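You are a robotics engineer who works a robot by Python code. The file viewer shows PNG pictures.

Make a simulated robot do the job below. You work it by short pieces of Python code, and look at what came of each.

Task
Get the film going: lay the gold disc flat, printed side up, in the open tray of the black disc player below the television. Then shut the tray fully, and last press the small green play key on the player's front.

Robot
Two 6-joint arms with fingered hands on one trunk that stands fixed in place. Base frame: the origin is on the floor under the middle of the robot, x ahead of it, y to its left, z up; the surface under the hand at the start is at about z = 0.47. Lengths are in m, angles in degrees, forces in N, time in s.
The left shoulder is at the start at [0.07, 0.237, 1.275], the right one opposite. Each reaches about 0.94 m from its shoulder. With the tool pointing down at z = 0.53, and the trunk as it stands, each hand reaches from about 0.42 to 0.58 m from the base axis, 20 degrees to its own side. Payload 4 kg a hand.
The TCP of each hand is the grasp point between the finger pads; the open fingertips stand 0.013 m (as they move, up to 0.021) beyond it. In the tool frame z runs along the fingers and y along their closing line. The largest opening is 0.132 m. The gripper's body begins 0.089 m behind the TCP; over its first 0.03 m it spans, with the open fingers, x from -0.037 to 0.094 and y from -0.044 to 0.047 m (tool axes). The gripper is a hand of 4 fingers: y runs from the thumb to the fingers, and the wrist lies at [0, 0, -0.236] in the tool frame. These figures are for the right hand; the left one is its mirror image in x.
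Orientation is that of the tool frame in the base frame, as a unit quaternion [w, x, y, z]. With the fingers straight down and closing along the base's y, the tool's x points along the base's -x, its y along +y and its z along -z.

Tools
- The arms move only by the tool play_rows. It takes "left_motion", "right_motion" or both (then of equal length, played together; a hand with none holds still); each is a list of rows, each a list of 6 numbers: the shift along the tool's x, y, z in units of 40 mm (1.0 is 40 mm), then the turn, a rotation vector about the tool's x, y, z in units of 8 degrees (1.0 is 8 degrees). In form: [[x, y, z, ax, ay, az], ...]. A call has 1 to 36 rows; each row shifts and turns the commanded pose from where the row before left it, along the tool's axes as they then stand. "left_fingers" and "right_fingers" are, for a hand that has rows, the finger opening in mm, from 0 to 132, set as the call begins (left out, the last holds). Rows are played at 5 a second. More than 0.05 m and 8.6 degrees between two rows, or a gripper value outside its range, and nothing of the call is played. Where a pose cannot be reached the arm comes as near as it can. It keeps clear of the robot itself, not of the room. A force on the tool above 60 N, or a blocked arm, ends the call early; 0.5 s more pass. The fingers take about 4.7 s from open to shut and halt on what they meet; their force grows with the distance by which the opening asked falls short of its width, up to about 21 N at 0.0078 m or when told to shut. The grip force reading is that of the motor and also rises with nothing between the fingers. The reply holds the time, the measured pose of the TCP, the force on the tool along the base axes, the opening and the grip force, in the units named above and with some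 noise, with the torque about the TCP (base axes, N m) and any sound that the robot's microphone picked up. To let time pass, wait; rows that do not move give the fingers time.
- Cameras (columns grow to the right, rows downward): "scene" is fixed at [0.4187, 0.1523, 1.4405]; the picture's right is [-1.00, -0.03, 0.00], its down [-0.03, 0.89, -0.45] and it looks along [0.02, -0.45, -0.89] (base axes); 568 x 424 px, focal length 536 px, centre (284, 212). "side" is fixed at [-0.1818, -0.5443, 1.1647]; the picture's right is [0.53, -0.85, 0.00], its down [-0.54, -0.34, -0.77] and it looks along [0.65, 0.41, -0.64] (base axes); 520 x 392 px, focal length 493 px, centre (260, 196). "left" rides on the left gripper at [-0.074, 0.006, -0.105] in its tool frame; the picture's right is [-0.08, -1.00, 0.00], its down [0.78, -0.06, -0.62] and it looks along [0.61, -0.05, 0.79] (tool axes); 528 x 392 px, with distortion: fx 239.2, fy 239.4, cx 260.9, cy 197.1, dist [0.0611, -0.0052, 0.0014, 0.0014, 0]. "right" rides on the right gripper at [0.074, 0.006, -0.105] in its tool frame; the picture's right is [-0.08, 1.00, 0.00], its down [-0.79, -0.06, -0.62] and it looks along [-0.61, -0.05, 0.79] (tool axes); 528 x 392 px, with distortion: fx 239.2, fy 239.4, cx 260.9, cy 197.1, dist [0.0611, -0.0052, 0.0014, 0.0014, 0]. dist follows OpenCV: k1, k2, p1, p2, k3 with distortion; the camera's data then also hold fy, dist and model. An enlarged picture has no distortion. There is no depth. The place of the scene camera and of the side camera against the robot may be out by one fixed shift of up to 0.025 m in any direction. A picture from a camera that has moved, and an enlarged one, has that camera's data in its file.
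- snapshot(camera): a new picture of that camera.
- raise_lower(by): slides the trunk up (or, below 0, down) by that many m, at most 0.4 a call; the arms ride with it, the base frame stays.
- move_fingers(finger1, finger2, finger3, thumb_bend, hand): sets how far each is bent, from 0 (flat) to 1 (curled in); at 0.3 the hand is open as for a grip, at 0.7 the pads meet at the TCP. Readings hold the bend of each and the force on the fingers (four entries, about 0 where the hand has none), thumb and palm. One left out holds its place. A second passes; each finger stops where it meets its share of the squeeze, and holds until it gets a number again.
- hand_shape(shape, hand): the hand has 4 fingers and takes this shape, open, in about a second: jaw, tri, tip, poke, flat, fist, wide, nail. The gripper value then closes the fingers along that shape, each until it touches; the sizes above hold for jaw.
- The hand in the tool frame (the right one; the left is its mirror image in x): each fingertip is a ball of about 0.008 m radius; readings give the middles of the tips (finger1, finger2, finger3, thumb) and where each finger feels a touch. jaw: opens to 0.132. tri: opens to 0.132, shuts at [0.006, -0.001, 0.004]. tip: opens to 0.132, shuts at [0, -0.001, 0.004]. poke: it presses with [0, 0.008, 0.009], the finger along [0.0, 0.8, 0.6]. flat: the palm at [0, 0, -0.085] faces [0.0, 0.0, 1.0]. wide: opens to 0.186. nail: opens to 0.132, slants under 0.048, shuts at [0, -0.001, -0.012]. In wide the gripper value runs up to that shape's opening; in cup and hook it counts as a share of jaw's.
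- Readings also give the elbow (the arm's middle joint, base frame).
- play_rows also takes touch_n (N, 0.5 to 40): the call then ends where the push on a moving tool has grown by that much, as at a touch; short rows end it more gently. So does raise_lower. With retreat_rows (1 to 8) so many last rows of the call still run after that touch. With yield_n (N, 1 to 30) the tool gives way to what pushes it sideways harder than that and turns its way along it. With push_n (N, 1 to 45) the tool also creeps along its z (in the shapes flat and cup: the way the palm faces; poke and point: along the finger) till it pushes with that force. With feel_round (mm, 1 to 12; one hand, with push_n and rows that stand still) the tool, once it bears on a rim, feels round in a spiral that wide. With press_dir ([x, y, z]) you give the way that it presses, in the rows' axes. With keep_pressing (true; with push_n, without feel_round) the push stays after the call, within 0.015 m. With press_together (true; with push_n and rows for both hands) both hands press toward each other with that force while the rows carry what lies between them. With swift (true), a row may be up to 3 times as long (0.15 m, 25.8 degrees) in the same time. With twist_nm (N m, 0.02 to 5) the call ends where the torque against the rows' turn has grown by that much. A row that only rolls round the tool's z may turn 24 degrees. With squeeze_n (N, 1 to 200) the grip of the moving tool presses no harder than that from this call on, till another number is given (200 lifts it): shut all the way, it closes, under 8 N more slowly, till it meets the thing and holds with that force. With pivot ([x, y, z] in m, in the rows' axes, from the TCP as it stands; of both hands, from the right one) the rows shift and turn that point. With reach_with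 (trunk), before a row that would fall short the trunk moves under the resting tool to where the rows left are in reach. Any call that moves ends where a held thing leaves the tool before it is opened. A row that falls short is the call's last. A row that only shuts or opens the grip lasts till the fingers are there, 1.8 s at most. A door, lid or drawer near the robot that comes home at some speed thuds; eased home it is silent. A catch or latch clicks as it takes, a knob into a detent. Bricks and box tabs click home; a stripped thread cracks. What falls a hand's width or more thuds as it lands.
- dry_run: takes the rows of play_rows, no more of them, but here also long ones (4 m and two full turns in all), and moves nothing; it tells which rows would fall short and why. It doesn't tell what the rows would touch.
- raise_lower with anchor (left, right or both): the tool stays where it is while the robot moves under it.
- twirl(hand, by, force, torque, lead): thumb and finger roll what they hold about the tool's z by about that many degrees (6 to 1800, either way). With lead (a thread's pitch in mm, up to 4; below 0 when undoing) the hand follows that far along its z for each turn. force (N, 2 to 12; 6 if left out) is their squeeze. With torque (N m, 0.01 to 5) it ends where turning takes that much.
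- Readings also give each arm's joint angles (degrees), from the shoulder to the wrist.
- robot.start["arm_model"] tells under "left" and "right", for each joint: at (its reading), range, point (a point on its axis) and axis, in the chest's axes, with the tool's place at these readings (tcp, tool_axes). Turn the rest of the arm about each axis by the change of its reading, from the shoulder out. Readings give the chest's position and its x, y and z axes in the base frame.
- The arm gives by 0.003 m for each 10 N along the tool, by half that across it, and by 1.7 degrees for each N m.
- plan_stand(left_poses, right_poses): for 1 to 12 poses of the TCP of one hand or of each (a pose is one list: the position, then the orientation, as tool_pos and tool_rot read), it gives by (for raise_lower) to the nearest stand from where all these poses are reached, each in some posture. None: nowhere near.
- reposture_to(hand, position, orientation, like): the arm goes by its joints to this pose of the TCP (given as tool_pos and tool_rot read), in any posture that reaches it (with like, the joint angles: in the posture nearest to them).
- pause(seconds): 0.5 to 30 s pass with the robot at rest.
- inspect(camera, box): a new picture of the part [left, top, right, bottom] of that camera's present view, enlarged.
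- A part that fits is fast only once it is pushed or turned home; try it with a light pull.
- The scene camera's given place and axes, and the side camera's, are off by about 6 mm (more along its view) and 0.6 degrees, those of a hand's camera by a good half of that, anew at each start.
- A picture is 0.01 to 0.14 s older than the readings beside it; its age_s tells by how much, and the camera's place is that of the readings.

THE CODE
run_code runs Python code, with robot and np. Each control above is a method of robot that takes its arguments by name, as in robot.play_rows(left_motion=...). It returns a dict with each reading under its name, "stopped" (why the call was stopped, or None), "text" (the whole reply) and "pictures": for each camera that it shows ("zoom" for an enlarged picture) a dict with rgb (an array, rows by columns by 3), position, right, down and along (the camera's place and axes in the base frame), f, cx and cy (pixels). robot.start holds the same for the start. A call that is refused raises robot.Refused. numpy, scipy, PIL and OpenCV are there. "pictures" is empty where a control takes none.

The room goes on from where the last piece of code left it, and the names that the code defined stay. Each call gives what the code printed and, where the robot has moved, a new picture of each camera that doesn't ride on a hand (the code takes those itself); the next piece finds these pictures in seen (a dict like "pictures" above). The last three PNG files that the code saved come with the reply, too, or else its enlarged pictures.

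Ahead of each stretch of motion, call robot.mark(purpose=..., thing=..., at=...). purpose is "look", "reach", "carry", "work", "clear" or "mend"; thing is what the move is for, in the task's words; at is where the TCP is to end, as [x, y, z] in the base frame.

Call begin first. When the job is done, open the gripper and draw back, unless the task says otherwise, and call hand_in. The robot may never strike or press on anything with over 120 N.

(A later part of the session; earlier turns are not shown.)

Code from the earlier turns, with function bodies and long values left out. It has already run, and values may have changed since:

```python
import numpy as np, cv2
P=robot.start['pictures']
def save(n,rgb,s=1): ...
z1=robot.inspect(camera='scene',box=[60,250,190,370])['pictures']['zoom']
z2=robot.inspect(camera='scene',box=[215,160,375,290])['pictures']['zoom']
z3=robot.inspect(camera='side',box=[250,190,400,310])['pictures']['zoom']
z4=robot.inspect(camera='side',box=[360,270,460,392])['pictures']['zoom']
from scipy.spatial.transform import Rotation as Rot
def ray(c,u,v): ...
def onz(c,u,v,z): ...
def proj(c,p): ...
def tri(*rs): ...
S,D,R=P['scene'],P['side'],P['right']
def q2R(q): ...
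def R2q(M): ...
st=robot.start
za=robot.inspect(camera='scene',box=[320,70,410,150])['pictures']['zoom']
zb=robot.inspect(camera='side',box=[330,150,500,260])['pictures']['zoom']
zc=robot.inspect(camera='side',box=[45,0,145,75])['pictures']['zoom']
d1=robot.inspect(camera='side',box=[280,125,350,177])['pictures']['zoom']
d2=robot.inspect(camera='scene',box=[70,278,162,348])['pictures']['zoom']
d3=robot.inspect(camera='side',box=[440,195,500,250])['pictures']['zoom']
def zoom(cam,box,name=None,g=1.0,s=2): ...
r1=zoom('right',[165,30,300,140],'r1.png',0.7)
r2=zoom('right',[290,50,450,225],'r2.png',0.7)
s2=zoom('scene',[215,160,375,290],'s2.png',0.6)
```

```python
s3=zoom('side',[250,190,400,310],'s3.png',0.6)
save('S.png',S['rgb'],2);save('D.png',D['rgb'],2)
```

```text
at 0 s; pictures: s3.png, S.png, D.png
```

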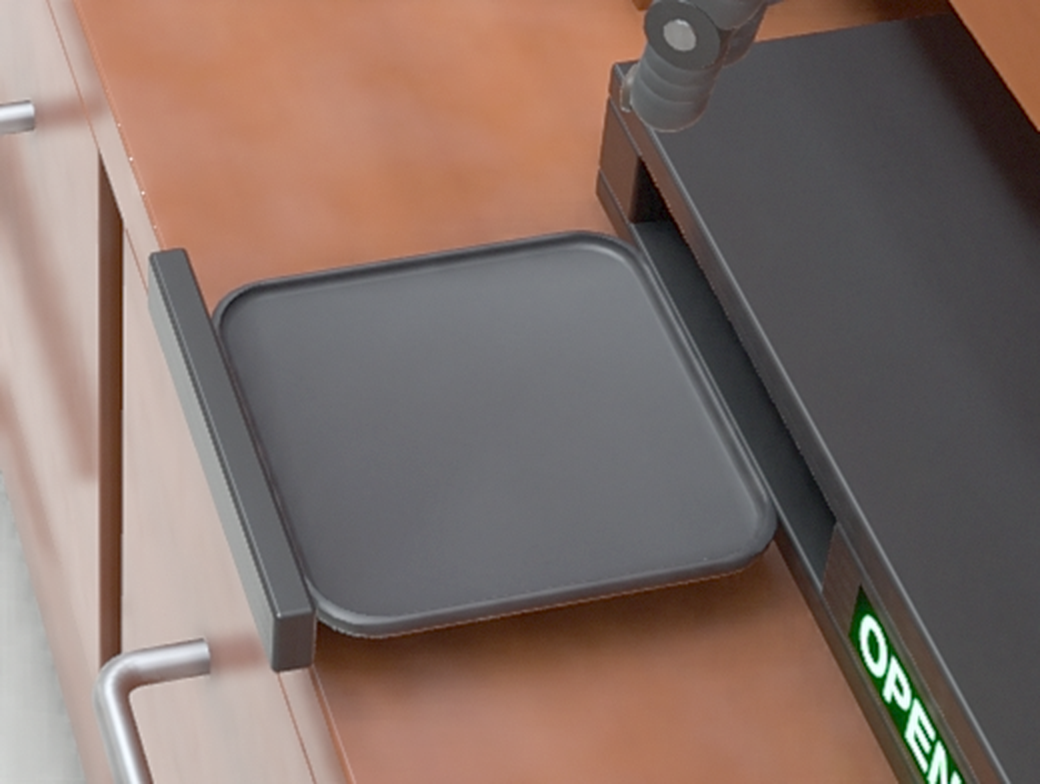

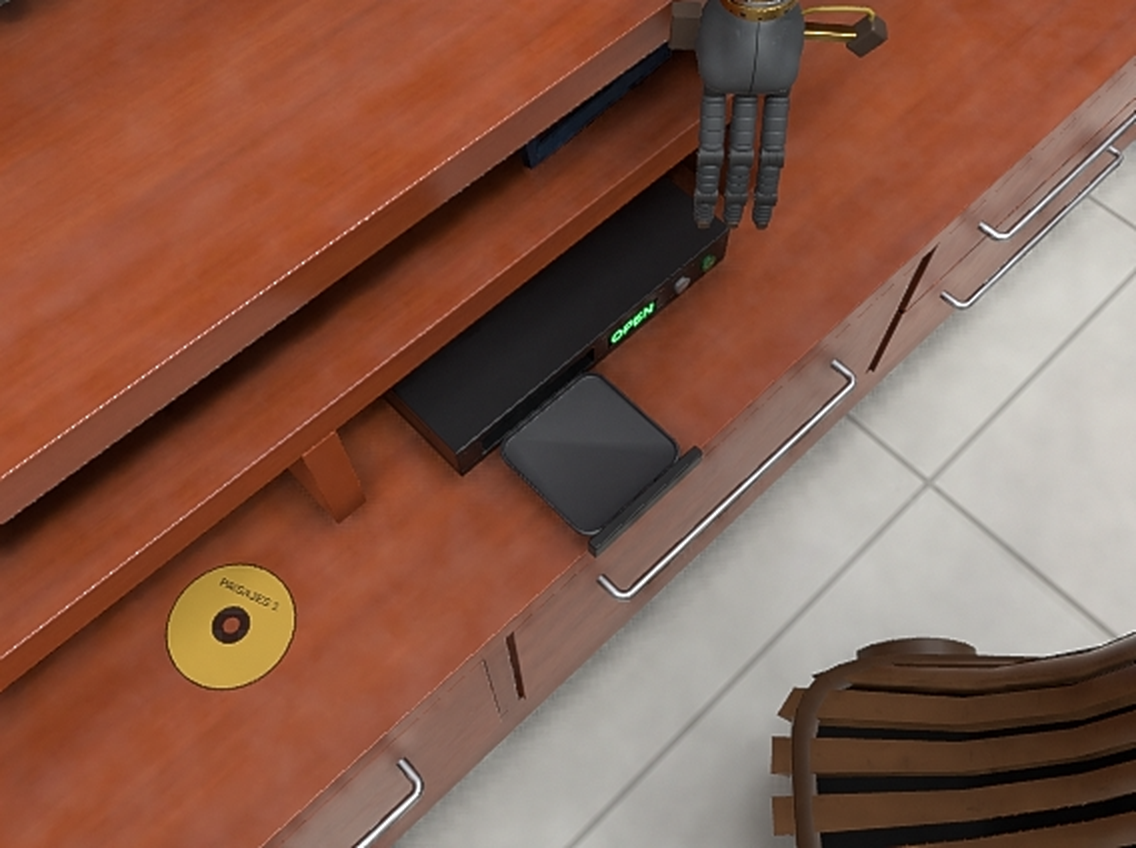

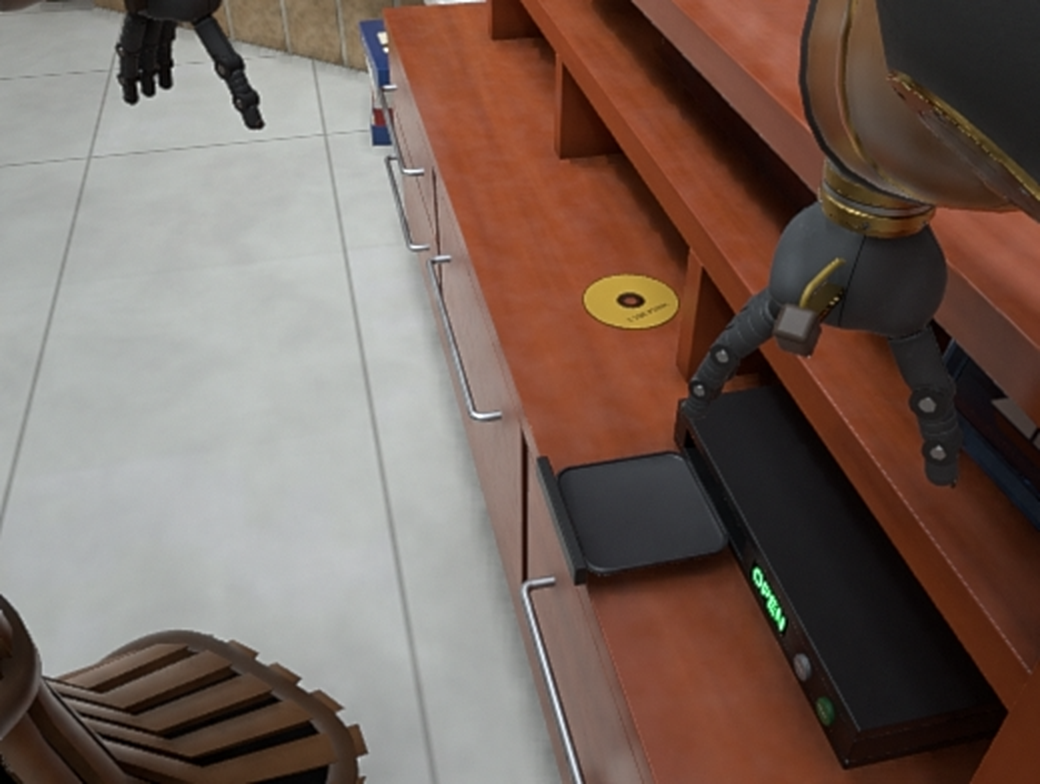

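```python
from scipy.optimize import least_squares
def o(c,k,u,v): return (c,k,(u+0.5)/2,(v+0.5)/2)
obs={
'TL':[o(s2,'S',133,436),o(s3,'D',613,66),o(r2,'R',536,714)],
'BL':[o(s2,'S',150,511),o(s3,'D',597,192)],
'TR':[o(r1,'R',189,165),o(z4,'D',647,611),o(za,'S',568,470)],
'BR':[o(r1,'R',259,118),o(z4,'D',598,739),o(za,'S',539,623)],
'PLAY':[o(r1,'R',407,253),o(z4,'D',528,551),o(za,'S',458,660)],
'OPEN':[o(r1,'R',583,404),o(z4,'D',455,411),o(za,'S',319,777)],
'PR':[o(s2,'S',934,432),o(s3,'D',274,615),o(r2,'R',627,65)],
'PRi':[o(s2,'S',912,410),o(s3,'D',313,610),o(r2,'R',594,96)],
'PL':[o(s2,'S',586,749),o(s3,'D',151,255)],
'PLi':[o(s2,'S',563,724),o(s3,'D',184,249)],
'PRb':[o(s3,'D',273,670),o(r2,'R',598,50),o(s2,'S',930,460)],
'disc':[o(d1,'D',527,380),o(d2,'S',562,418)],
'slotL':[o(s2,'S',219,437),o(s3,'D',633,224)],
'slotR':[o(s2,'S',583,135),o(s3,'D',822,590)],
}
def tipw(h,t): return np.array(st[h+'_tool_pos'])+q2R(st[h+'_tool_rot'])@np.array(t)
known=[(tipw('right',[-.023,.074,.005]),o(za,'S',428,402)),(tipw('right',[0,.074,.005]),o(za,'S',582,404)),(tipw('right',[.023,.074,.005]),o(za,'S',735,406)),
(tipw('right',[.023,.074,.005]),o(zb,'D',107,390)),(tipw('right',[0,-.076,.004]),o(d3,'D',530,570)),
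(tipw('left',[.023,.074,.005]),o(zc,'D',218,510)),(tipw('left',[0,.074,.005]),o(zc,'D',307,470)),(tipw('left',[-.023,.074,.005]),o(zc,'D',394,432)),(tipw('left',[0,-.076,.004]),o(zc,'D',850,630))]
names=list(obs)
def corr(c,e):
    c=dict(c);M=Rot.from_rotvec(e[3:]).as_matrix()
    c['position']=np.array(c['position'])+e[:3]
    for k in['right','down','along']: c[k]=M@np.array(c[k])
    return c
def unpack(x):
    sh=x[18:21]
    E={'S':x[0:6]+np.r_[sh,0,0,0],'D':x[6:12]+np.r_[sh,0,0,0],'R':x[12:18]}
    return E,dict(zip(names,x[21:].reshape(-1,3)))
def res(x):
    E,pt=unpack(x);r=[]
    for n in names:
        for c,k,u,v in obs[n]:
            r+=list((proj(corr(c,E[k]),pt[n])-[u,v])/c['f']/(0.0006 if k!='R' else 0.0013))
    for p,(c,k,u,v) in known:
        r+=list((proj(corr(c,E[k]),p)-[u,v])/c['f']/0.0016)
    s=np.r_[[.004]*3,[.006]*3]
    r+=list(x[0:6]/s)+list(x[6:12]/s)+list(x[12:18]/(s*.55))+list(x[18:21]/.012)
    r+=[(pt['TL'][2]-pt['TR'][2])/.0005,(pt['BL'][2]-pt['BR'][2])/.0005,(pt['PL'][2]-pt['PR'][2])/.0005,(pt['PLAY'][2]-pt['OPEN'][2])/.0005,(pt['disc'][2]-.0013-pt['BL'][2])/.002]
    r+=list((pt['TL']-pt['BL'])[:2]/.0005)+list((pt['TR']-pt['BR'])[:2]/.0005)
    return np.array(r)
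x0=np.r_[np.zeros(21),np.concatenate([tri(*[ray(c,u,v) for c,k,u,v in obs[n]])[0] for n in names])]
sol=least_squares(res,x0,x_scale=0.003);E,pt=unpack(sol.x)
print(sol.cost,np.abs(sol.fun).max(),E)
for n in names: print(n,pt[n])
zt=pt['BL'][2]
d2c=corr(d2,E['S'])
rim=[onz(d2c,u/2,v/2,pt['disc'][2]) for u,v in[(164,485),(957,355),(625,44),(497,810)]]
print([np.linalg.norm(r-pt['disc']) for r in rim])
ux=pt['TL']-pt['TR'];print(np.linalg.norm(ux),np.degrees(np.arctan2(ux[1],ux[0])))
Sc,Dc,Rc=corr(S,E['S']),corr(D,E['D']),corr(R,E['R'])
a=onz(Sc,262/2,848/2,zt);b=onz(Sc,1136/2,58/2,zt);print('edge',a,b,np.degrees(np.arctan2(*(a-b)[1::-1])))
```

```text
10.779775186604342 1.2702930297730406 {'S': array([ 0.0077, -0.0058, -0.0064,  0.0003, -0.007 , -0.0076]), 'D': array([ 0.005 , -0.0089, -0.0046,  0.0036,  0.0029,  0.0021]), 'R': array([ 0.0027,  0.0012, -0.0021, -0.0003, -0.0018, -0.0001])}
TL [ 0.5486 -0.2801  0.5232]
BL [ 0.5487 -0.2801  0.4705]
TR [ 0.2814 -0.5478  0.5233]
BR [ 0.281  -0.5478  0.4705]
PLAY [ 0.3011 -0.5192  0.4973]
OPEN [ 0.3293 -0.4909  0.4972]
PR [ 0.3158 -0.2942  0.5067]
PRi [ 0.3229 -0.3018  0.5068]
PL [ 0.4165 -0.1944  0.5064]
PLi [ 0.4233 -0.2015  0.5065]
PRb [ 0.315  -0.2949  0.4865]
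disc [ 0.7509 -0.1256  0.4716]
slotL [ 0.5286 -0.3002  0.4821]
slotR [ 0.4206 -0.4069  0.4832]
[np.float64(0.059769068175968394), np.float64(0.05987040012478987), np.float64(0.05973264975956285), np.float64(0.059437827910660324)]
0.3782838346892728 45.04871028291053
edge [0.6927 0.0647 0.4705] [-0.2285 -0.8533  0.4705] 44.903520938841716
at 0 s; pictures: none, as the robot has not moved
```

```python
U=np.array([1,1,0])/2**.5;N=np.array([-1,1,0])/2**.5;Z=np.array([0,0,1.])
F=np.c_[U,N,Z]
def f2b(u,n,z): return F@np.array([u,n,z])
def b2f(p): return F.T@np.array(p)
def edge(*ob):
    A=[];b=[]
    for c,u,v in ob:
        o_,d=ray(c,u/2,v/2);o_=b2f(o_)[1:];d=b2f(d)[1:];n=np.array([d[1],-d[0]]);n/=np.linalg.norm(n)
        A.append(n);b.append(n@o_)
    x=np.linalg.lstsq(np.array(A),np.array(b),rcond=None)[0];return x,np.array(A)@x-b
print('low shelf top edge',edge((Sc,0,661),(Sc,690,128),(Dc,1030,672),(Dc,528,0),(Rc,47,143),(Rc,755,577)))
print('upper shelf top edge',edge((Sc,0,480),(Sc,668,2),(Dc,1040,305),(Dc,672,0)))
for n in names: print(n,b2f(pt[n]))
print('post',b2f(onz(Sc,338/2,523/2,zt)),b2f(onz(Sc,366/2,501/2,zt)), b2f(onz(Rc,270/2,80/2,zt)))
s2c,s3c,r2c=corr(s2,E['S']),corr(s3,E['D']),corr(r2,E['R'])
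for z in [.490,.494,.498,.502]:
    print(z,'left rim',b2f(onz(s2c,400/2,565/2,z))[0],b2f(onz(s3c,410/2,257/2,z))[0],b2f(onz(r2c,560/2,548/2,z))[0],
    'right',b2f(onz(s2c,730/2,288/2,z))[0],b2f(onz(s3c,560/2,593/2,z))[0],b2f(onz(r2c,400/2,258/2,z))[0])
    print('   back',b2f(onz(s2c,420/2,275/2,z))[1],b2f(onz(s3c,704/2,375/2,z))[1],b2f(onz(r2c,360/2,518/2,z))[1],'front',b2f(onz(s2c,730/2,570/2,z))[1],b2f(onz(s3c,258/2,450/2,z))[1],b2f(onz(r2c,650/2,205/2,z))[1])
```

```text
low shelf top edge (array([-0.6391,  0.6466]), array([ 0.    , -0.0012, -0.004 ,  0.0089, -0.0043,  0.0005]))
upper shelf top edge (array([-0.6074,  0.8707]), array([ 0.0001, -0.0013, -0.0071,  0.0082]))
TL [ 0.1899 -0.586   0.5232]
BL [ 0.19   -0.586   0.4705]
TR [-0.1884 -0.5863  0.5233]
BR [-0.1886 -0.5861  0.4705]
PLAY [-0.1542 -0.5801  0.4973]
OPEN [-0.1143 -0.58    0.4972]
PR [ 0.0153 -0.4314  0.5067]
PRi [ 0.0149 -0.4417  0.5068]
PL [ 0.157  -0.4319  0.5064]
PLi [ 0.1568 -0.4418  0.5065]
PRb [ 0.0142 -0.4312  0.4865]
disc [ 0.4422 -0.6197  0.4716]
slotL [ 0.1615 -0.586   0.4821]
slotR [ 0.0097 -0.5852  0.4832]
post [ 0.3085 -0.6318  0.4705] [ 0.2746 -0.6311  0.4705] [-0.2514 -0.6319  0.4705]
0.49 left rim 0.1526800344600982 0.1552980913406316 0.15574211327236392 right 0.017721896750064046 0.01954190258872685 0.016848075015210105
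   back -0.5811038748832862 -0.5804285286986532 -0.5811332127100917 front -0.44690443427271803 -0.44668887076659247 -0.44543411419539886
0.494 left rim 0.15374931817317156 0.15128954968729053 0.15240791623905406 right 0.019362946904319837 0.016343749755333557 0.01502824070130484
   back -0.5794805132678804 -0.5785527541566546 -0.5801821541580358 front -0.4458496247866507 -0.4456114474789138 -0.4459625839112662
0.498 left rim 0.154818601886245 0.1472810080339495 0.1490737192057442 right 0.021003997058575707 0.013145596921940245 0.013208406387399575
   back -0.5778571516524748 -0.576676979614656 -0.5792310956059799 front -0.44479481530058335 -0.444534024191235 -0.44649105362713354
0.502 left rim 0.15588788559931832 0.14327246638060842 0.14573952217243438 right 0.02264504721283142 0.009947444088546845 0.011388572073494365
   back -0.5762337900370691 -0.5748012050726574 -0.5782800370539241 front -0.44374000581451595 -0.4434566009035564 -0.4470195233430009
at 0 s; pictures: none, as the robot has not moved
```

```python
e1=zoom('side',[240,0,420,136],'e1.png',0.8)
e2=zoom('side',[380,90,520,392],'e2.png',0.8)
e3=zoom('scene',[0,0,284,212],'e3.png',0.8)
```

```text
at 0 s; pictures: e1.png, e2.png, e3.png
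```

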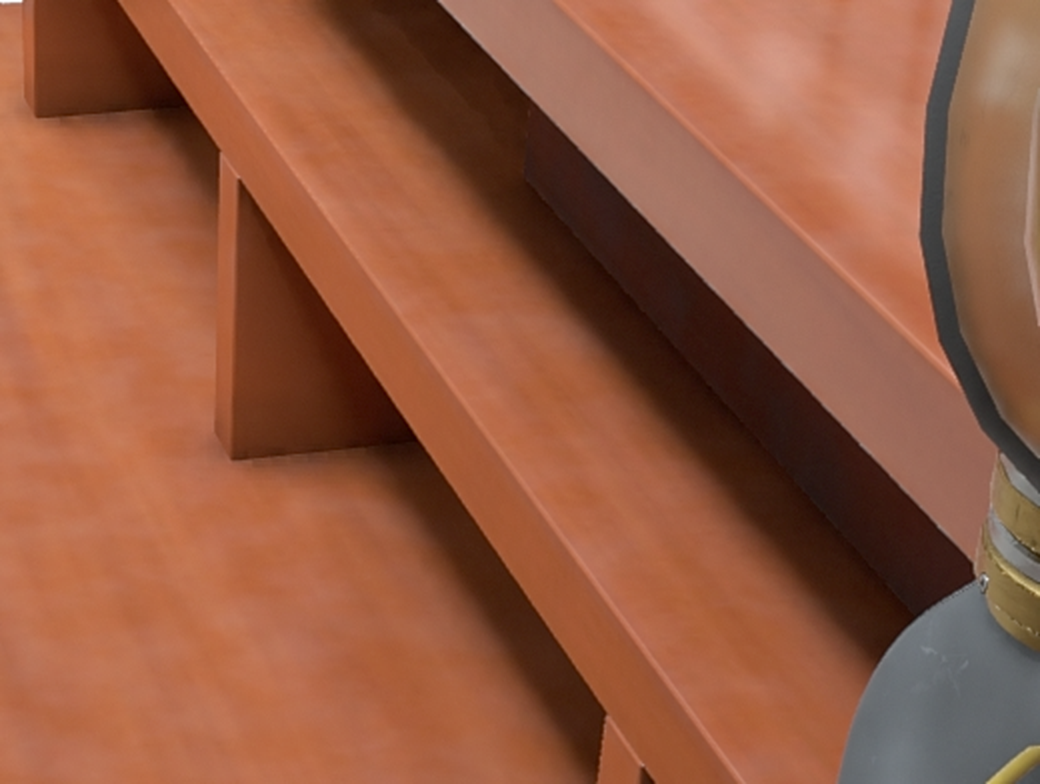

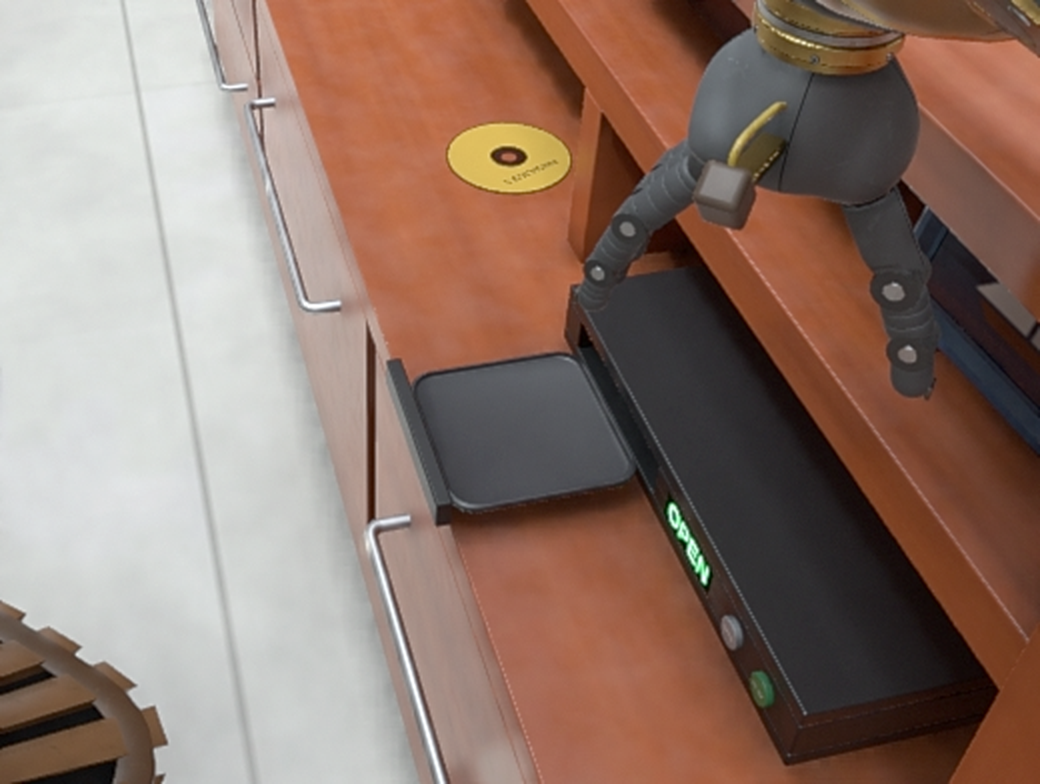

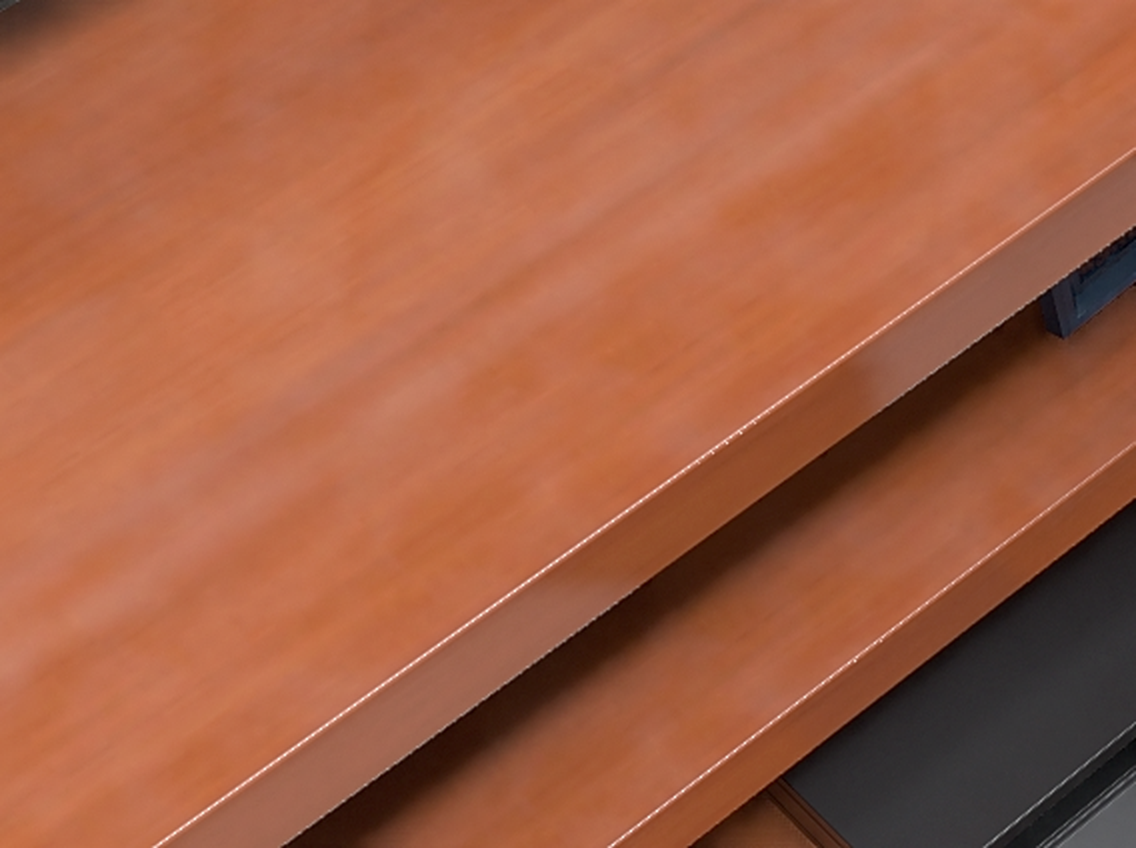

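```python
e1c,e2c,e3c=corr(e1,E['D']),corr(e2,E['D']),corr(e3,E['S'])
def onn(c,u,v,n):
    o_,d=ray(c,u/2,v/2);o_=b2f(o_);d=b2f(d);return o_+d*(n-o_[1])/d[1]
for nm,ob in [('low top',[(e3c,610,848),(e3c,1136,441),(e1c,172,0),(e1c,745,784),(e2c,1028,642),(Rc,47,143),(Rc,755,577)]),
 ('low bot',[(e3c,690,848),(e3c,1136,498),(e1c,110,0),(e1c,652,784),(e2c,998,690),(Rc,122,122),(Rc,765,553)]),
 ('up top',[(e3c,157,848),(e3c,1136,148),(e1c,553,0),(e1c,945,380),(e2c,1040,215)]),
 ('up bot',[(e3c,283,848),(e3c,1136,228),(e1c,438,0),(e1c,970,570),(e2c,1040,325),(Rc,0,588),(Rc,500,728)])]:
    print(nm,edge(*ob))
    for n in[-.632,-.61]: print('   ',n,np.array([onn(*x,n)[2] for x in ob]))
```

```text
low top (array([-0.6303,  0.6648]), array([-0.    , -0.0009, -0.0014, -0.0008,  0.0003, -0.0008,  0.0036]))
    -0.632 [0.6619 0.6636 0.6649 0.6638 0.6621 0.6639 0.656 ]
    -0.61 [0.7011 0.7026 0.6947 0.6937 0.692  0.6946 0.688 ]
low bot (array([-0.6338,  0.6173]), array([ 0.0004, -0.0003,  0.0014, -0.0005, -0.0007, -0.0014,  0.001 ]))
    -0.632 [0.62   0.6214 0.6175 0.621  0.6212 0.6232 0.6185]
    -0.61 [0.6612 0.6626 0.6501 0.6534 0.6536 0.6604 0.6565]
up top (array([-0.6308,  0.839 ]), array([ 0.0004, -0.0005,  0.0003,  0.0015, -0.0017]))
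    -0.632 [0.8366 0.8382 0.8376 0.836  0.8402]
    -0.61 [0.8669 0.8684 0.857  0.8555 0.8594]
up bot (array([-0.6279,  0.8024]), array([-0.0001, -0.    , -0.001 ,  0.0012, -0.0001, -0.0002,  0.0001]))
    -0.632 [0.7965 0.7964 0.7997 0.7966 0.7984 0.8009 0.8006]
    -0.61 [0.8288 0.8287 0.8214 0.8185 0.8202 0.8098 0.8095]
at 0 s; pictures: none, as the robot has not moved
```

```python
AM=robot.start['arm_model']
def fk(q,h='right'):
    m=AM[h];T=np.eye(4);pts=[]
    for i in range(7):
        p=np.array(m['point'][i]);a=np.array(m['axis'][i]);pts.append(T[:3,:3]@p+T[:3,3])
        if np.linalg.norm(a)<.5: continue
        M=Rot.from_rotvec(a/np.linalg.norm(a)*np.radians(q[i]-m['at'][i])).as_matrix()
        A=np.eye(4);A[:3,:3]=M;A[:3,3]=p-M@p;T=T@A
    return T[:3,:3]@np.array(m['tcp'])+T[:3,3],T[:3,:3]@np.array(m['tool_axes']).T,np.array(pts)
def ik(p,M,cz,q0,h='right'):
    rg=np.array(AM[h]['range']);idx=[0,1,3,4,5,6]
    def full(x): q=np.zeros(7);q[idx]=x;return q
    def r(x):
        a,b,_=fk(full(x),h);return np.r_[(a+[0,0,cz]-p),0.3*Rot.from_matrix(b@M.T).as_rotvec()]
    s=least_squares(r,np.clip(np.array(q0,float)[idx],rg[idx,0]+.01,rg[idx,1]-.01),bounds=(rg[idx,0],rg[idx,1]))
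    q=full(s.x);return q,np.linalg.norm(s.fun),fk(q,h)[2]+[0,0,cz]
def ori(yaw,tilt=0,tdir=None):
    # yaw: azimuth of tool y (deg); tilt: wrist leans toward tdir
    y=np.array([np.cos(np.radians(yaw)),np.sin(np.radians(yaw)),0]);z=-Z;M=np.c_[np.cross(y,z),y,z]
    if tdir is None: tdir=N
    return Rot.from_rotvec(np.cross(Z,tdir)*np.radians(tilt)).as_matrix()@M
q0=st['right_joint angles']
disc=pt['disc'].copy();tray=f2b(.086,-.5128,.490)
poses={'start':(np.array(st['right_tool_pos']),ori(90)),
'discN+':(f2b(.442,-.586,.474),ori(135)),'discN-':(f2b(.442,-.586,.474),ori(-45)),
'discU':(f2b(.408,-.62,.474),ori(45,15)),
'tray+y':(tray+[0,.034,.004],ori(90)),'tray+x':(tray+[-.034,0,.004],ori(0)),'trayhi':(tray+[0,.034,.05],ori(90)),
'push0':(f2b(.086,-.41,.50),ori(-45,25)),'push1':(f2b(.086,-.58,.50),ori(-45,25)),'key':(f2b(-.154,-.575,.50),ori(-45,25))}
for cz in[1.0,.93,.875,.83]:
    print('chest',cz)
    for n,(p,M) in poses.items():
        q,e,pts=ik(p,M,cz,q0 if n=='start' else [30,10,0,70,10,-90,0]);print('  ',n,q.round(0),round(e,4),'elbow',b2f(pts[3]).round(3))
for n,(p,M) in poses.items(): print(n,robot.plan_stand(right_poses=[list(p)+R2q(M)])['text'])
```

```text
chest 1.0
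   start [ -3.  90.   0. 127.  89. -96. -53.] 0.0715 elbow [-0.349 -0.492  0.999]
   discN+ [  61.  -11.    0.   10.   -5.  -69. -124.] 0.0228 elbow [ 0.157 -0.398  0.856]
   discN- [ 61. -11.   0.  10.  -5. -69.  56.] 0.0227 elbow [ 0.157 -0.398  0.856]
   discU [ 50. -11.   0.  28. -20. -70. -32.] 0.0 elbow [ 0.136 -0.374  0.8  ]
   tray+y [  -1.    7.    0.  111.    7. -110.  -87.] 0.0 elbow [-0.133 -0.262  0.644]
   tray+x [  -7.   16.    0.  116.   17. -108.    7.] 0.0 elbow [-0.197 -0.277  0.655]
   trayhi [  -0.    9.    0.  117.   10. -115.  -86.] 0.0099 elbow [-0.135 -0.275  0.646]
   push0 [-27. -23.   0. 128. -33. -77.  31.] 0.009 elbow [-0.106 -0.031  0.692]
   push1 [ -6.  10.   0. 113.  -9. -90.  46.] 0.0 elbow [-0.164 -0.255  0.645]
   key [-61.  90.   0. 123.  13. -52. 121.] 0.0103 elbow [-0.361 -0.481  0.973]
chest 0.93
   start [  12.   90.    0.  126.   98. -107.  -53.] 0.0679 elbow [-0.35  -0.492  0.937]
   discN+ [  66.  -11.    0.   10.   -5.  -77. -124.] 0.0026 elbow [ 0.167 -0.405  0.818]
   discN- [ 66. -11.   0.  10.  -5. -77.  56.] 0.0025 elbow [ 0.167 -0.405  0.818]
   discU [ 46. -12.   0.  47. -20. -85. -36.] 0.0 elbow [ 0.13  -0.358  0.711]
   tray+y [  -1.   11.    0.  120.   14. -115.  -83.] 0.0249 elbow [-0.15  -0.286  0.579]
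   tray+x [  -5.   23.    0.  125.   26. -115.   15.] 0.0107 elbow [-0.216 -0.316  0.599]
   trayhi [  -1.   23.    0.  126.   31. -115.  -73.] 0.0481 elbow [-0.198 -0.334  0.6  ]
   push0 [-23. -23.   0. 138. -31. -90.  25.] 0.024 elbow [-0.09  -0.047  0.614]
   push1 [  -2.   12.    0.  121.   -6. -102.   45.] 0.0 elbow [-0.158 -0.28   0.578]
   key [-53.  90.   0. 130.  21. -66. 116.] 0.0529 elbow [-0.358 -0.483  0.905]
chest 0.875
   start [  23.   90.    0.  125.  104. -115.  -53.] 0.0565 elbow [-0.351 -0.49   0.887]
   discN+ [  60.  -12.    0.   31.   -6.  -92. -125.] 0.0 elbow [ 0.16  -0.392  0.729]
   discN- [ 60. -12.   0.  31.  -6. -92.  55.] 0.0 elbow [ 0.16  -0.392  0.728]
   discU [ 47. -13.   0.  55. -21. -93. -39.] 0.0 elbow [ 0.135 -0.356  0.66 ]
   tray+y [  -1.   25.    0.  127.   34. -115.  -70.] 0.0513 elbow [-0.207 -0.345  0.551]
   tray+x [  -4.   35.    0.  131.   43. -115.   26.] 0.027 elbow [-0.256 -0.37   0.581]
   trayhi [   2.   37.    0.  132.   50. -115.  -59.] 0.0624 elbow [-0.242 -0.398  0.591]
   push0 [ -17.  -23.    0.  144.  -33. -102.   20.] 0.0327 elbow [-0.064 -0.072  0.55 ]
   push1 [   2.   14.    0.  127.   -5. -111.   44.] 0.0 elbow [-0.146 -0.308  0.528]
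   key [-44.  90.   0. 136.  29. -77. 112.] 0.0794 elbow [-0.356 -0.486  0.854]
chest 0.83
   start [  28.   95.    0.  123.  110. -115.  -55.] 0.0424 elbow [-0.361 -0.478  0.872]
   discN+ [  60.  -12.    0.   38.   -6.  -99. -125.] 0.0 elbow [ 0.162 -0.39   0.685]
   discN- [  60.  -12.    0.   39.   -6. -100.   55.] 0.0 elbow [ 0.161 -0.39   0.685]
   discU [ 49. -13.   0.  59. -21. -99. -41.] 0.0 elbow [ 0.141 -0.358  0.624]
   tray+y [   2.   37.    0.  132.   50. -115.  -60.] 0.0622 elbow [-0.241 -0.397  0.545]
   tray+x [  -1.   44.    0.  135.   55. -115.   35.] 0.0332 elbow [-0.275 -0.414  0.574]
   trayhi [   6.   46.    0.  135.   62. -115.  -51.] 0.0683 elbow [-0.258 -0.439  0.584]
   push0 [  -6.  -23.    0.  144.  -39. -113.   16.] 0.044 elbow [-0.023 -0.113  0.499]
   push1 [   5.   16.    0.  130.   -2. -115.   45.] 0.016 elbow [-0.147 -0.328  0.49 ]
   key [-34.  90.   0. 140.  37. -86. 108.] 0.096 elbow [-0.353 -0.488  0.813]
start by: 0.0
discN+ by: None
discN- by: None
discU by: -0.5
tray+y by: -0.2
tray+x by: -0.1
trayhi by: -0.1
push0 by: 0.0
push1 by: -0.2
key by: -0.1
at 0 s; pictures: scene, side
```

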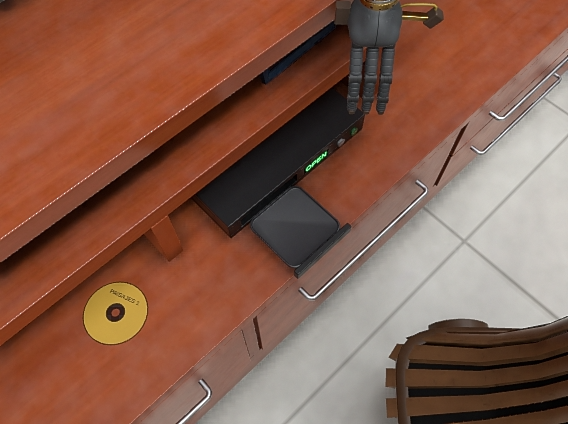

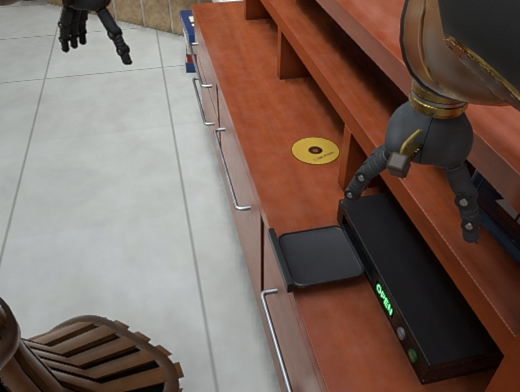

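```python
def rows_from(p0,M0,poses):
    rows=[]
    for p,M in poses:
        rows.append(list(M0.T@(p-p0)/.04)+list(np.degrees(Rot.from_matrix(M0.T@M).as_rotvec())/8));p0,M0=p,M
    return [[float(a) for a in r] for r in rows]
def lin(p0,M0,p1,M1,n):
    rv=Rot.from_matrix(M0.T@M1).as_rotvec()
    return [(p0+(p1-p0)*t,M0@Rot.from_rotvec(rv*t).as_matrix()) for t in np.arange(1,n+1)/n]
pS,MS=np.array(st['right_tool_pos']),q2R(st['right_tool_rot'])
for n in['discN+','discU']:
    p,M=poses[n]
    print(n,robot.dry_run(right_motion=rows_from(pS,MS,lin(pS,MS,p+[0,0,.4],M,14)))['text'])
X=np.array([1.,0,0]);Y=np.array([0,1.,0])
for dx in[0,.02,.04,.06,.08,.1,.12,.15]:
    out=[]
    for dy in[.03,0,-.034,-.06]:
        p=disc+[-dx,dy,.003]
        out.append(robot.plan_stand(right_poses=[list(p)+R2q(ori(90))])['text'])
    print(dx,out)
```

```text
discN+ every row is in reach
right fingertips at the last pose, as now bent (base frame): [[0.657, -0.066, 0.87], [0.674, -0.05, 0.87], [0.69, -0.034, 0.87], [0.779, -0.155, 0.871]]
discU every row is in reach
right fingertips at the last pose, as now bent (base frame): [[0.764, -0.083, 0.864], [0.779, -0.099, 0.87], [0.795, -0.115, 0.876], [0.674, -0.204, 0.871]]
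0 ['by: None', 'by: None', 'by: None', 'by: None']
0.02 ['by: None', 'by: None', 'by: None', 'by: -0.5']
0.04 ['by: -0.5', 'by: -0.5', 'by: -0.5', 'by: -0.5']
0.06 ['by: -0.5', 'by: -0.5', 'by: -0.4', 'by: -0.4']
0.08 ['by: -0.4', 'by: -0.4', 'by: -0.4', 'by: -0.4']
0.1 ['by: -0.4', 'by: -0.4', 'by: -0.4', 'by: -0.4']
0.12 ['by: None', 'by: -0.4', 'by: -0.4', 'by: -0.4']
0.15 ['by: None', 'by: -0.2', 'by: -0.3', 'by: -0.3']
at 0 s; pictures: scene, side
```

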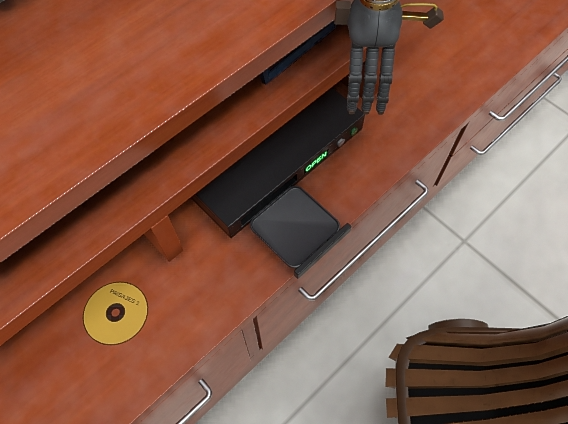

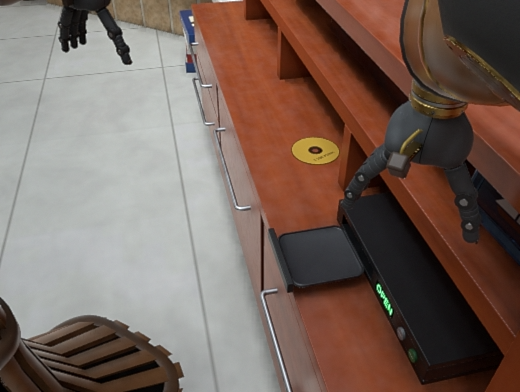

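```python
qg=[30,0,0,70,0,-90,-100]
for cz in[.91,.90,.89,.88]:
    print(cz,ik(f2b(.442,-.59,.464),ori(135),cz,qg)[0].round(1))
for u,n,z in[(.28,-.52,.62),(.30,-.52,.60),(.32,-.52,.62),(.34,-.52,.64),(.26,-.52,.58)]:
  for lean in[0,10,15,20]:
    M=ori(125,lean,-X)
    print(u,n,z,lean,[(ik(f2b(u,n,z),M,cz,qg)[0].round(0)[[1,3,5]],round(ik(f2b(u,n,z),M,cz,qg)[1],3)) for cz in[1.275,.89]])
```

```text
0.91 [  67.2  -10.8    0.    10.2   -4.2  -77.7 -124.1]
0.9 [  65.6  -10.9    0.    15.1   -4.5  -81.2 -124.3]
0.89 [  63.2  -11.1    0.    21.5   -5.   -85.2 -124.7]
0.88 [  62.2  -11.2    0.    25.3   -5.2  -87.9 -124.9]
0.28 -0.52 0.62 0 [(array([ -7.,  54., -77.]), np.float64(0.0)), (array([ -23.,  104., -115.]), np.float64(0.095))]
0.28 -0.52 0.62 10 [(array([ -7.,  65., -70.]), np.float64(0.0)), (array([ -23.,  111., -115.]), np.float64(0.058))]
0.28 -0.52 0.62 15 [(array([ -8.,  69., -66.]), np.float64(0.0)), (array([ -22.,  114., -115.]), np.float64(0.039))]
0.28 -0.52 0.62 20 [(array([ -8.,  72., -61.]), np.float64(0.0)), (array([ -21.,  117., -115.]), np.float64(0.021))]
0.3 -0.52 0.6 0 [(array([ -7.,  41., -70.]), np.float64(0.0)), (array([ -21.,   98., -115.]), np.float64(0.079))]
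0.3 -0.52 0.6 10 [(array([ -8.,  55., -65.]), np.float64(0.0)), (array([ -21.,  106., -115.]), np.float64(0.042))]
0.3 -0.52 0.6 15 [(array([ -8.,  60., -61.]), np.float64(0.0)), (array([ -20.,  109., -115.]), np.float64(0.023))]
0.3 -0.52 0.6 20 [(array([ -9.,  63., -56.]), np.float64(0.0)), (array([ -19.,  112., -115.]), np.float64(0.005))]
0.32 -0.52 0.62 0 [(array([ -9.,  41., -73.]), np.float64(0.0)), (array([ -22.,   94., -115.]), np.float64(0.083))]
0.32 -0.52 0.62 10 [(array([ -9.,  55., -67.]), np.float64(0.0)), (array([ -23.,  103., -115.]), np.float64(0.045))]
0.32 -0.52 0.62 15 [(array([-10.,  60., -63.]), np.float64(0.0)), (array([ -22.,  106., -115.]), np.float64(0.027))]
0.32 -0.52 0.62 20 [(array([-10.,  64., -58.]), np.float64(0.0)), (array([ -21.,  110., -115.]), np.float64(0.008))]
0.34 -0.52 0.64 0 [(array([-10.,  40., -74.]), np.float64(0.0)), (array([ -21.,   88., -115.]), np.float64(0.086))]
0.34 -0.52 0.64 10 [(array([-11.,  55., -70.]), np.float64(0.0)), (array([ -23.,   99., -115.]), np.float64(0.049))]
0.34 -0.52 0.64 15 [(array([-11.,  60., -66.]), np.float64(0.0)), (array([ -23.,  103., -115.]), np.float64(0.03))]
0.34 -0.52 0.64 20 [(array([-12.,  64., -61.]), np.float64(0.0)), (array([ -23.,  106., -115.]), np.float64(0.011))]
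0.26 -0.52 0.58 0 [(array([ -5.,  47., -70.]), np.float64(0.0)), (array([ -19.,  105., -115.]), np.float64(0.081))]
0.26 -0.52 0.58 10 [(array([ -5.,  59., -64.]), np.float64(0.0)), (array([ -18.,  112., -115.]), np.float64(0.044))]
0.26 -0.52 0.58 15 [(array([ -6.,  63., -59.]), np.float64(0.0)), (array([ -16.,  115., -115.]), np.float64(0.026))]
0.26 -0.52 0.58 20 [(array([ -6.,  66., -54.]), np.float64(0.0)), (array([ -15.,  118., -115.]), np.float64(0.007))]
at 0 s; pictures: none, as the robot has not moved
```

```python
def show(r,h='right'):
    print('stopped',r.get('stopped'),'t',r.get('time'))
    p=np.array(r[h+'_tool_pos']);print('pos',p,'unz',b2f(p),'rot',r[h+'_tool_rot'])
    for k in r:
        if k.startswith(h) and k not in(h+'_tool_pos',h+'_tool_rot'): print(' ',k,r[k])
        elif not k.startswith(('left','right')) and k not in('text','pictures','stopped','time','chest axes'): print(' ',k,r[k])
cmd=[pS.copy(),ori(90)]
def nrows(p0,M0,p1,M1,step=.035,ang=7):
    return int(max(1,np.ceil(np.linalg.norm(p1-p0)/step),np.ceil(np.degrees(Rot.from_matrix(M0.T@M1).magnitude())/ang)))
def play(ps,**kw):
    global last
    last=robot.play_rows(right_motion=rows_from(cmd[0],cmd[1],ps),**kw)
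    cmd[0],cmd[1]=ps[-1][0].copy(),ps[-1][1].copy()
    return last
def ease(p0,M0,p1,M1,n):
    rv=Rot.from_matrix(M0.T@M1).as_rotvec();w=np.minimum(1,np.minimum(np.arange(n)+1,n-np.arange(n))/2.5);t=np.cumsum(w)/w.sum()
    return [(p0+(p1-p0)*a,M0@Rot.from_rotvec(rv*a).as_matrix()) for a in t]
pm=f2b(.395,-.53,.755)
ps=ease(cmd[0],cmd[1],pm,ori(135),17)
print(robot.dry_run(right_motion=rows_from(cmd[0],cmd[1],ps))['text'])
print(ik(pm-[0,0,.225],ori(135),.875,qg)[:2])
robot.mark(purpose='reach',thing='gold disc',at=[float(a) for a in f2b(.442,-.588,.474)])
r=robot.hand_shape(shape='nail',hand='right');show(r)
r=play(ps,right_fingers=44);show(r)
```

```text
every row is in reach
right fingertips at the last pose, as now bent (base frame): [[0.585, -0.06, 0.752], [0.601, -0.043, 0.752], [0.617, -0.027, 0.752], [0.706, -0.149, 0.752]]
(array([  44.52  ,  -16.1498,    0.    ,   69.4681,  -12.5856, -114.6172,
       -128.8361]), np.float64(3.955400117901289e-07))
stopped None t 0.9
pos [ 0.3149 -0.4622  0.7524] unz [-0.1042 -0.5495  0.7524] rot [0.0, 0.0, 1.0, 0.0]
  right_wrist_force [-0.5, -0.6, -0.4]
  right_wrist_torque [0.02, -0.03, 0.0]
  right_opening 0.1318
  right_grip_force 0.1
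  right_shape nail
  right_bend [0.02, 0.3, 0.02, 0.25]
  right_finger forces [0.1, 0.0, 0.0, 0.0, 0.1, 0.0]
  right_fingertips [[0.0228, 0.1014, -0.0111], [0.0002, 0.0741, 0.005], [-0.0227, 0.1009, -0.0112], [0.0002, -0.0758, 0.0041]]
  right_joint angles [-31.8, 63.3, 0.0, 113.1, 53.7, -70.5, -68.2]
  right_elbow [0.0141, -0.5584, 1.121]
  trunk travel left (down, up) [-0.757, 0.183]
  chest position [0.0, 0.0001, 1.2751]
stopped None t 4.8
pos [ 0.6534 -0.0957  0.7575] unz [ 0.3944 -0.5297  0.7575] rot [0.0, -0.383, 0.924, 0.0]
  right_wrist_force [-0.7, 0.0, -0.2]
  right_wrist_torque [-0.01, 0.03, -0.01]
  right_opening 0.0416
  right_grip_force 0.0
  right_shape nail
  right_bend [0.01, 0.61, 0.01, 0.42]
  right_finger forces [0.0, 0.0, 0.0, 0.0, 0.1, 0.0]
  right_fingertips [[0.0229, 0.1032, -0.0134], [-0.0007, 0.0291, -0.0112], [-0.0229, 0.1028, -0.0132], [-0.0001, -0.0321, -0.0126]]
  right_joint angles [39.8, -13.5, 0.0, 49.0, -10.3, -89.5, -126.3]
  right_elbow [0.3166, -0.1538, 1.0276]
  right joints allow a turn about the tool's z of [290.0, -40.0]
  trunk travel left (down, up) [-0.757, 0.183]
  chest position [-0.0001, 0.0002, 1.2751]
at 5 s; pictures: scene, side
```

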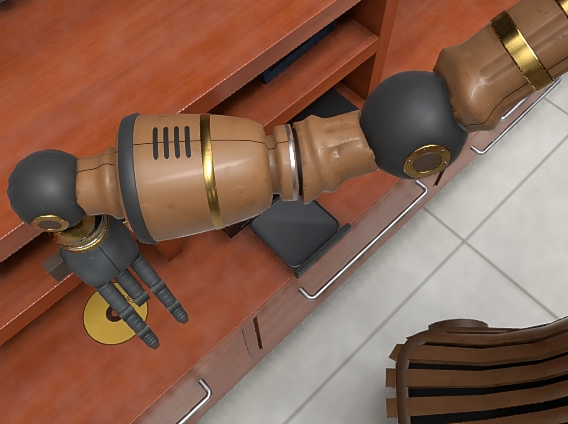

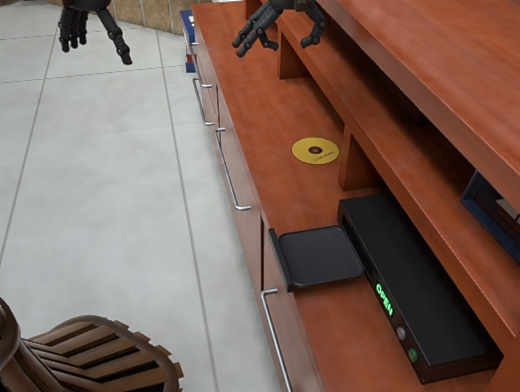

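```python
n1=zoom('side',[225,0,335,70],'n1.png',0.5)
h1=robot.snapshot(camera='right')['pictures']['right'];save('h1.png',h1['rgb'],2)
n2=zoom('right',[180,120,340,240],'n2.png',0.6)
lastM=last
```

```text
at 5 s; pictures: n1.png, h1.png, n2.png
```

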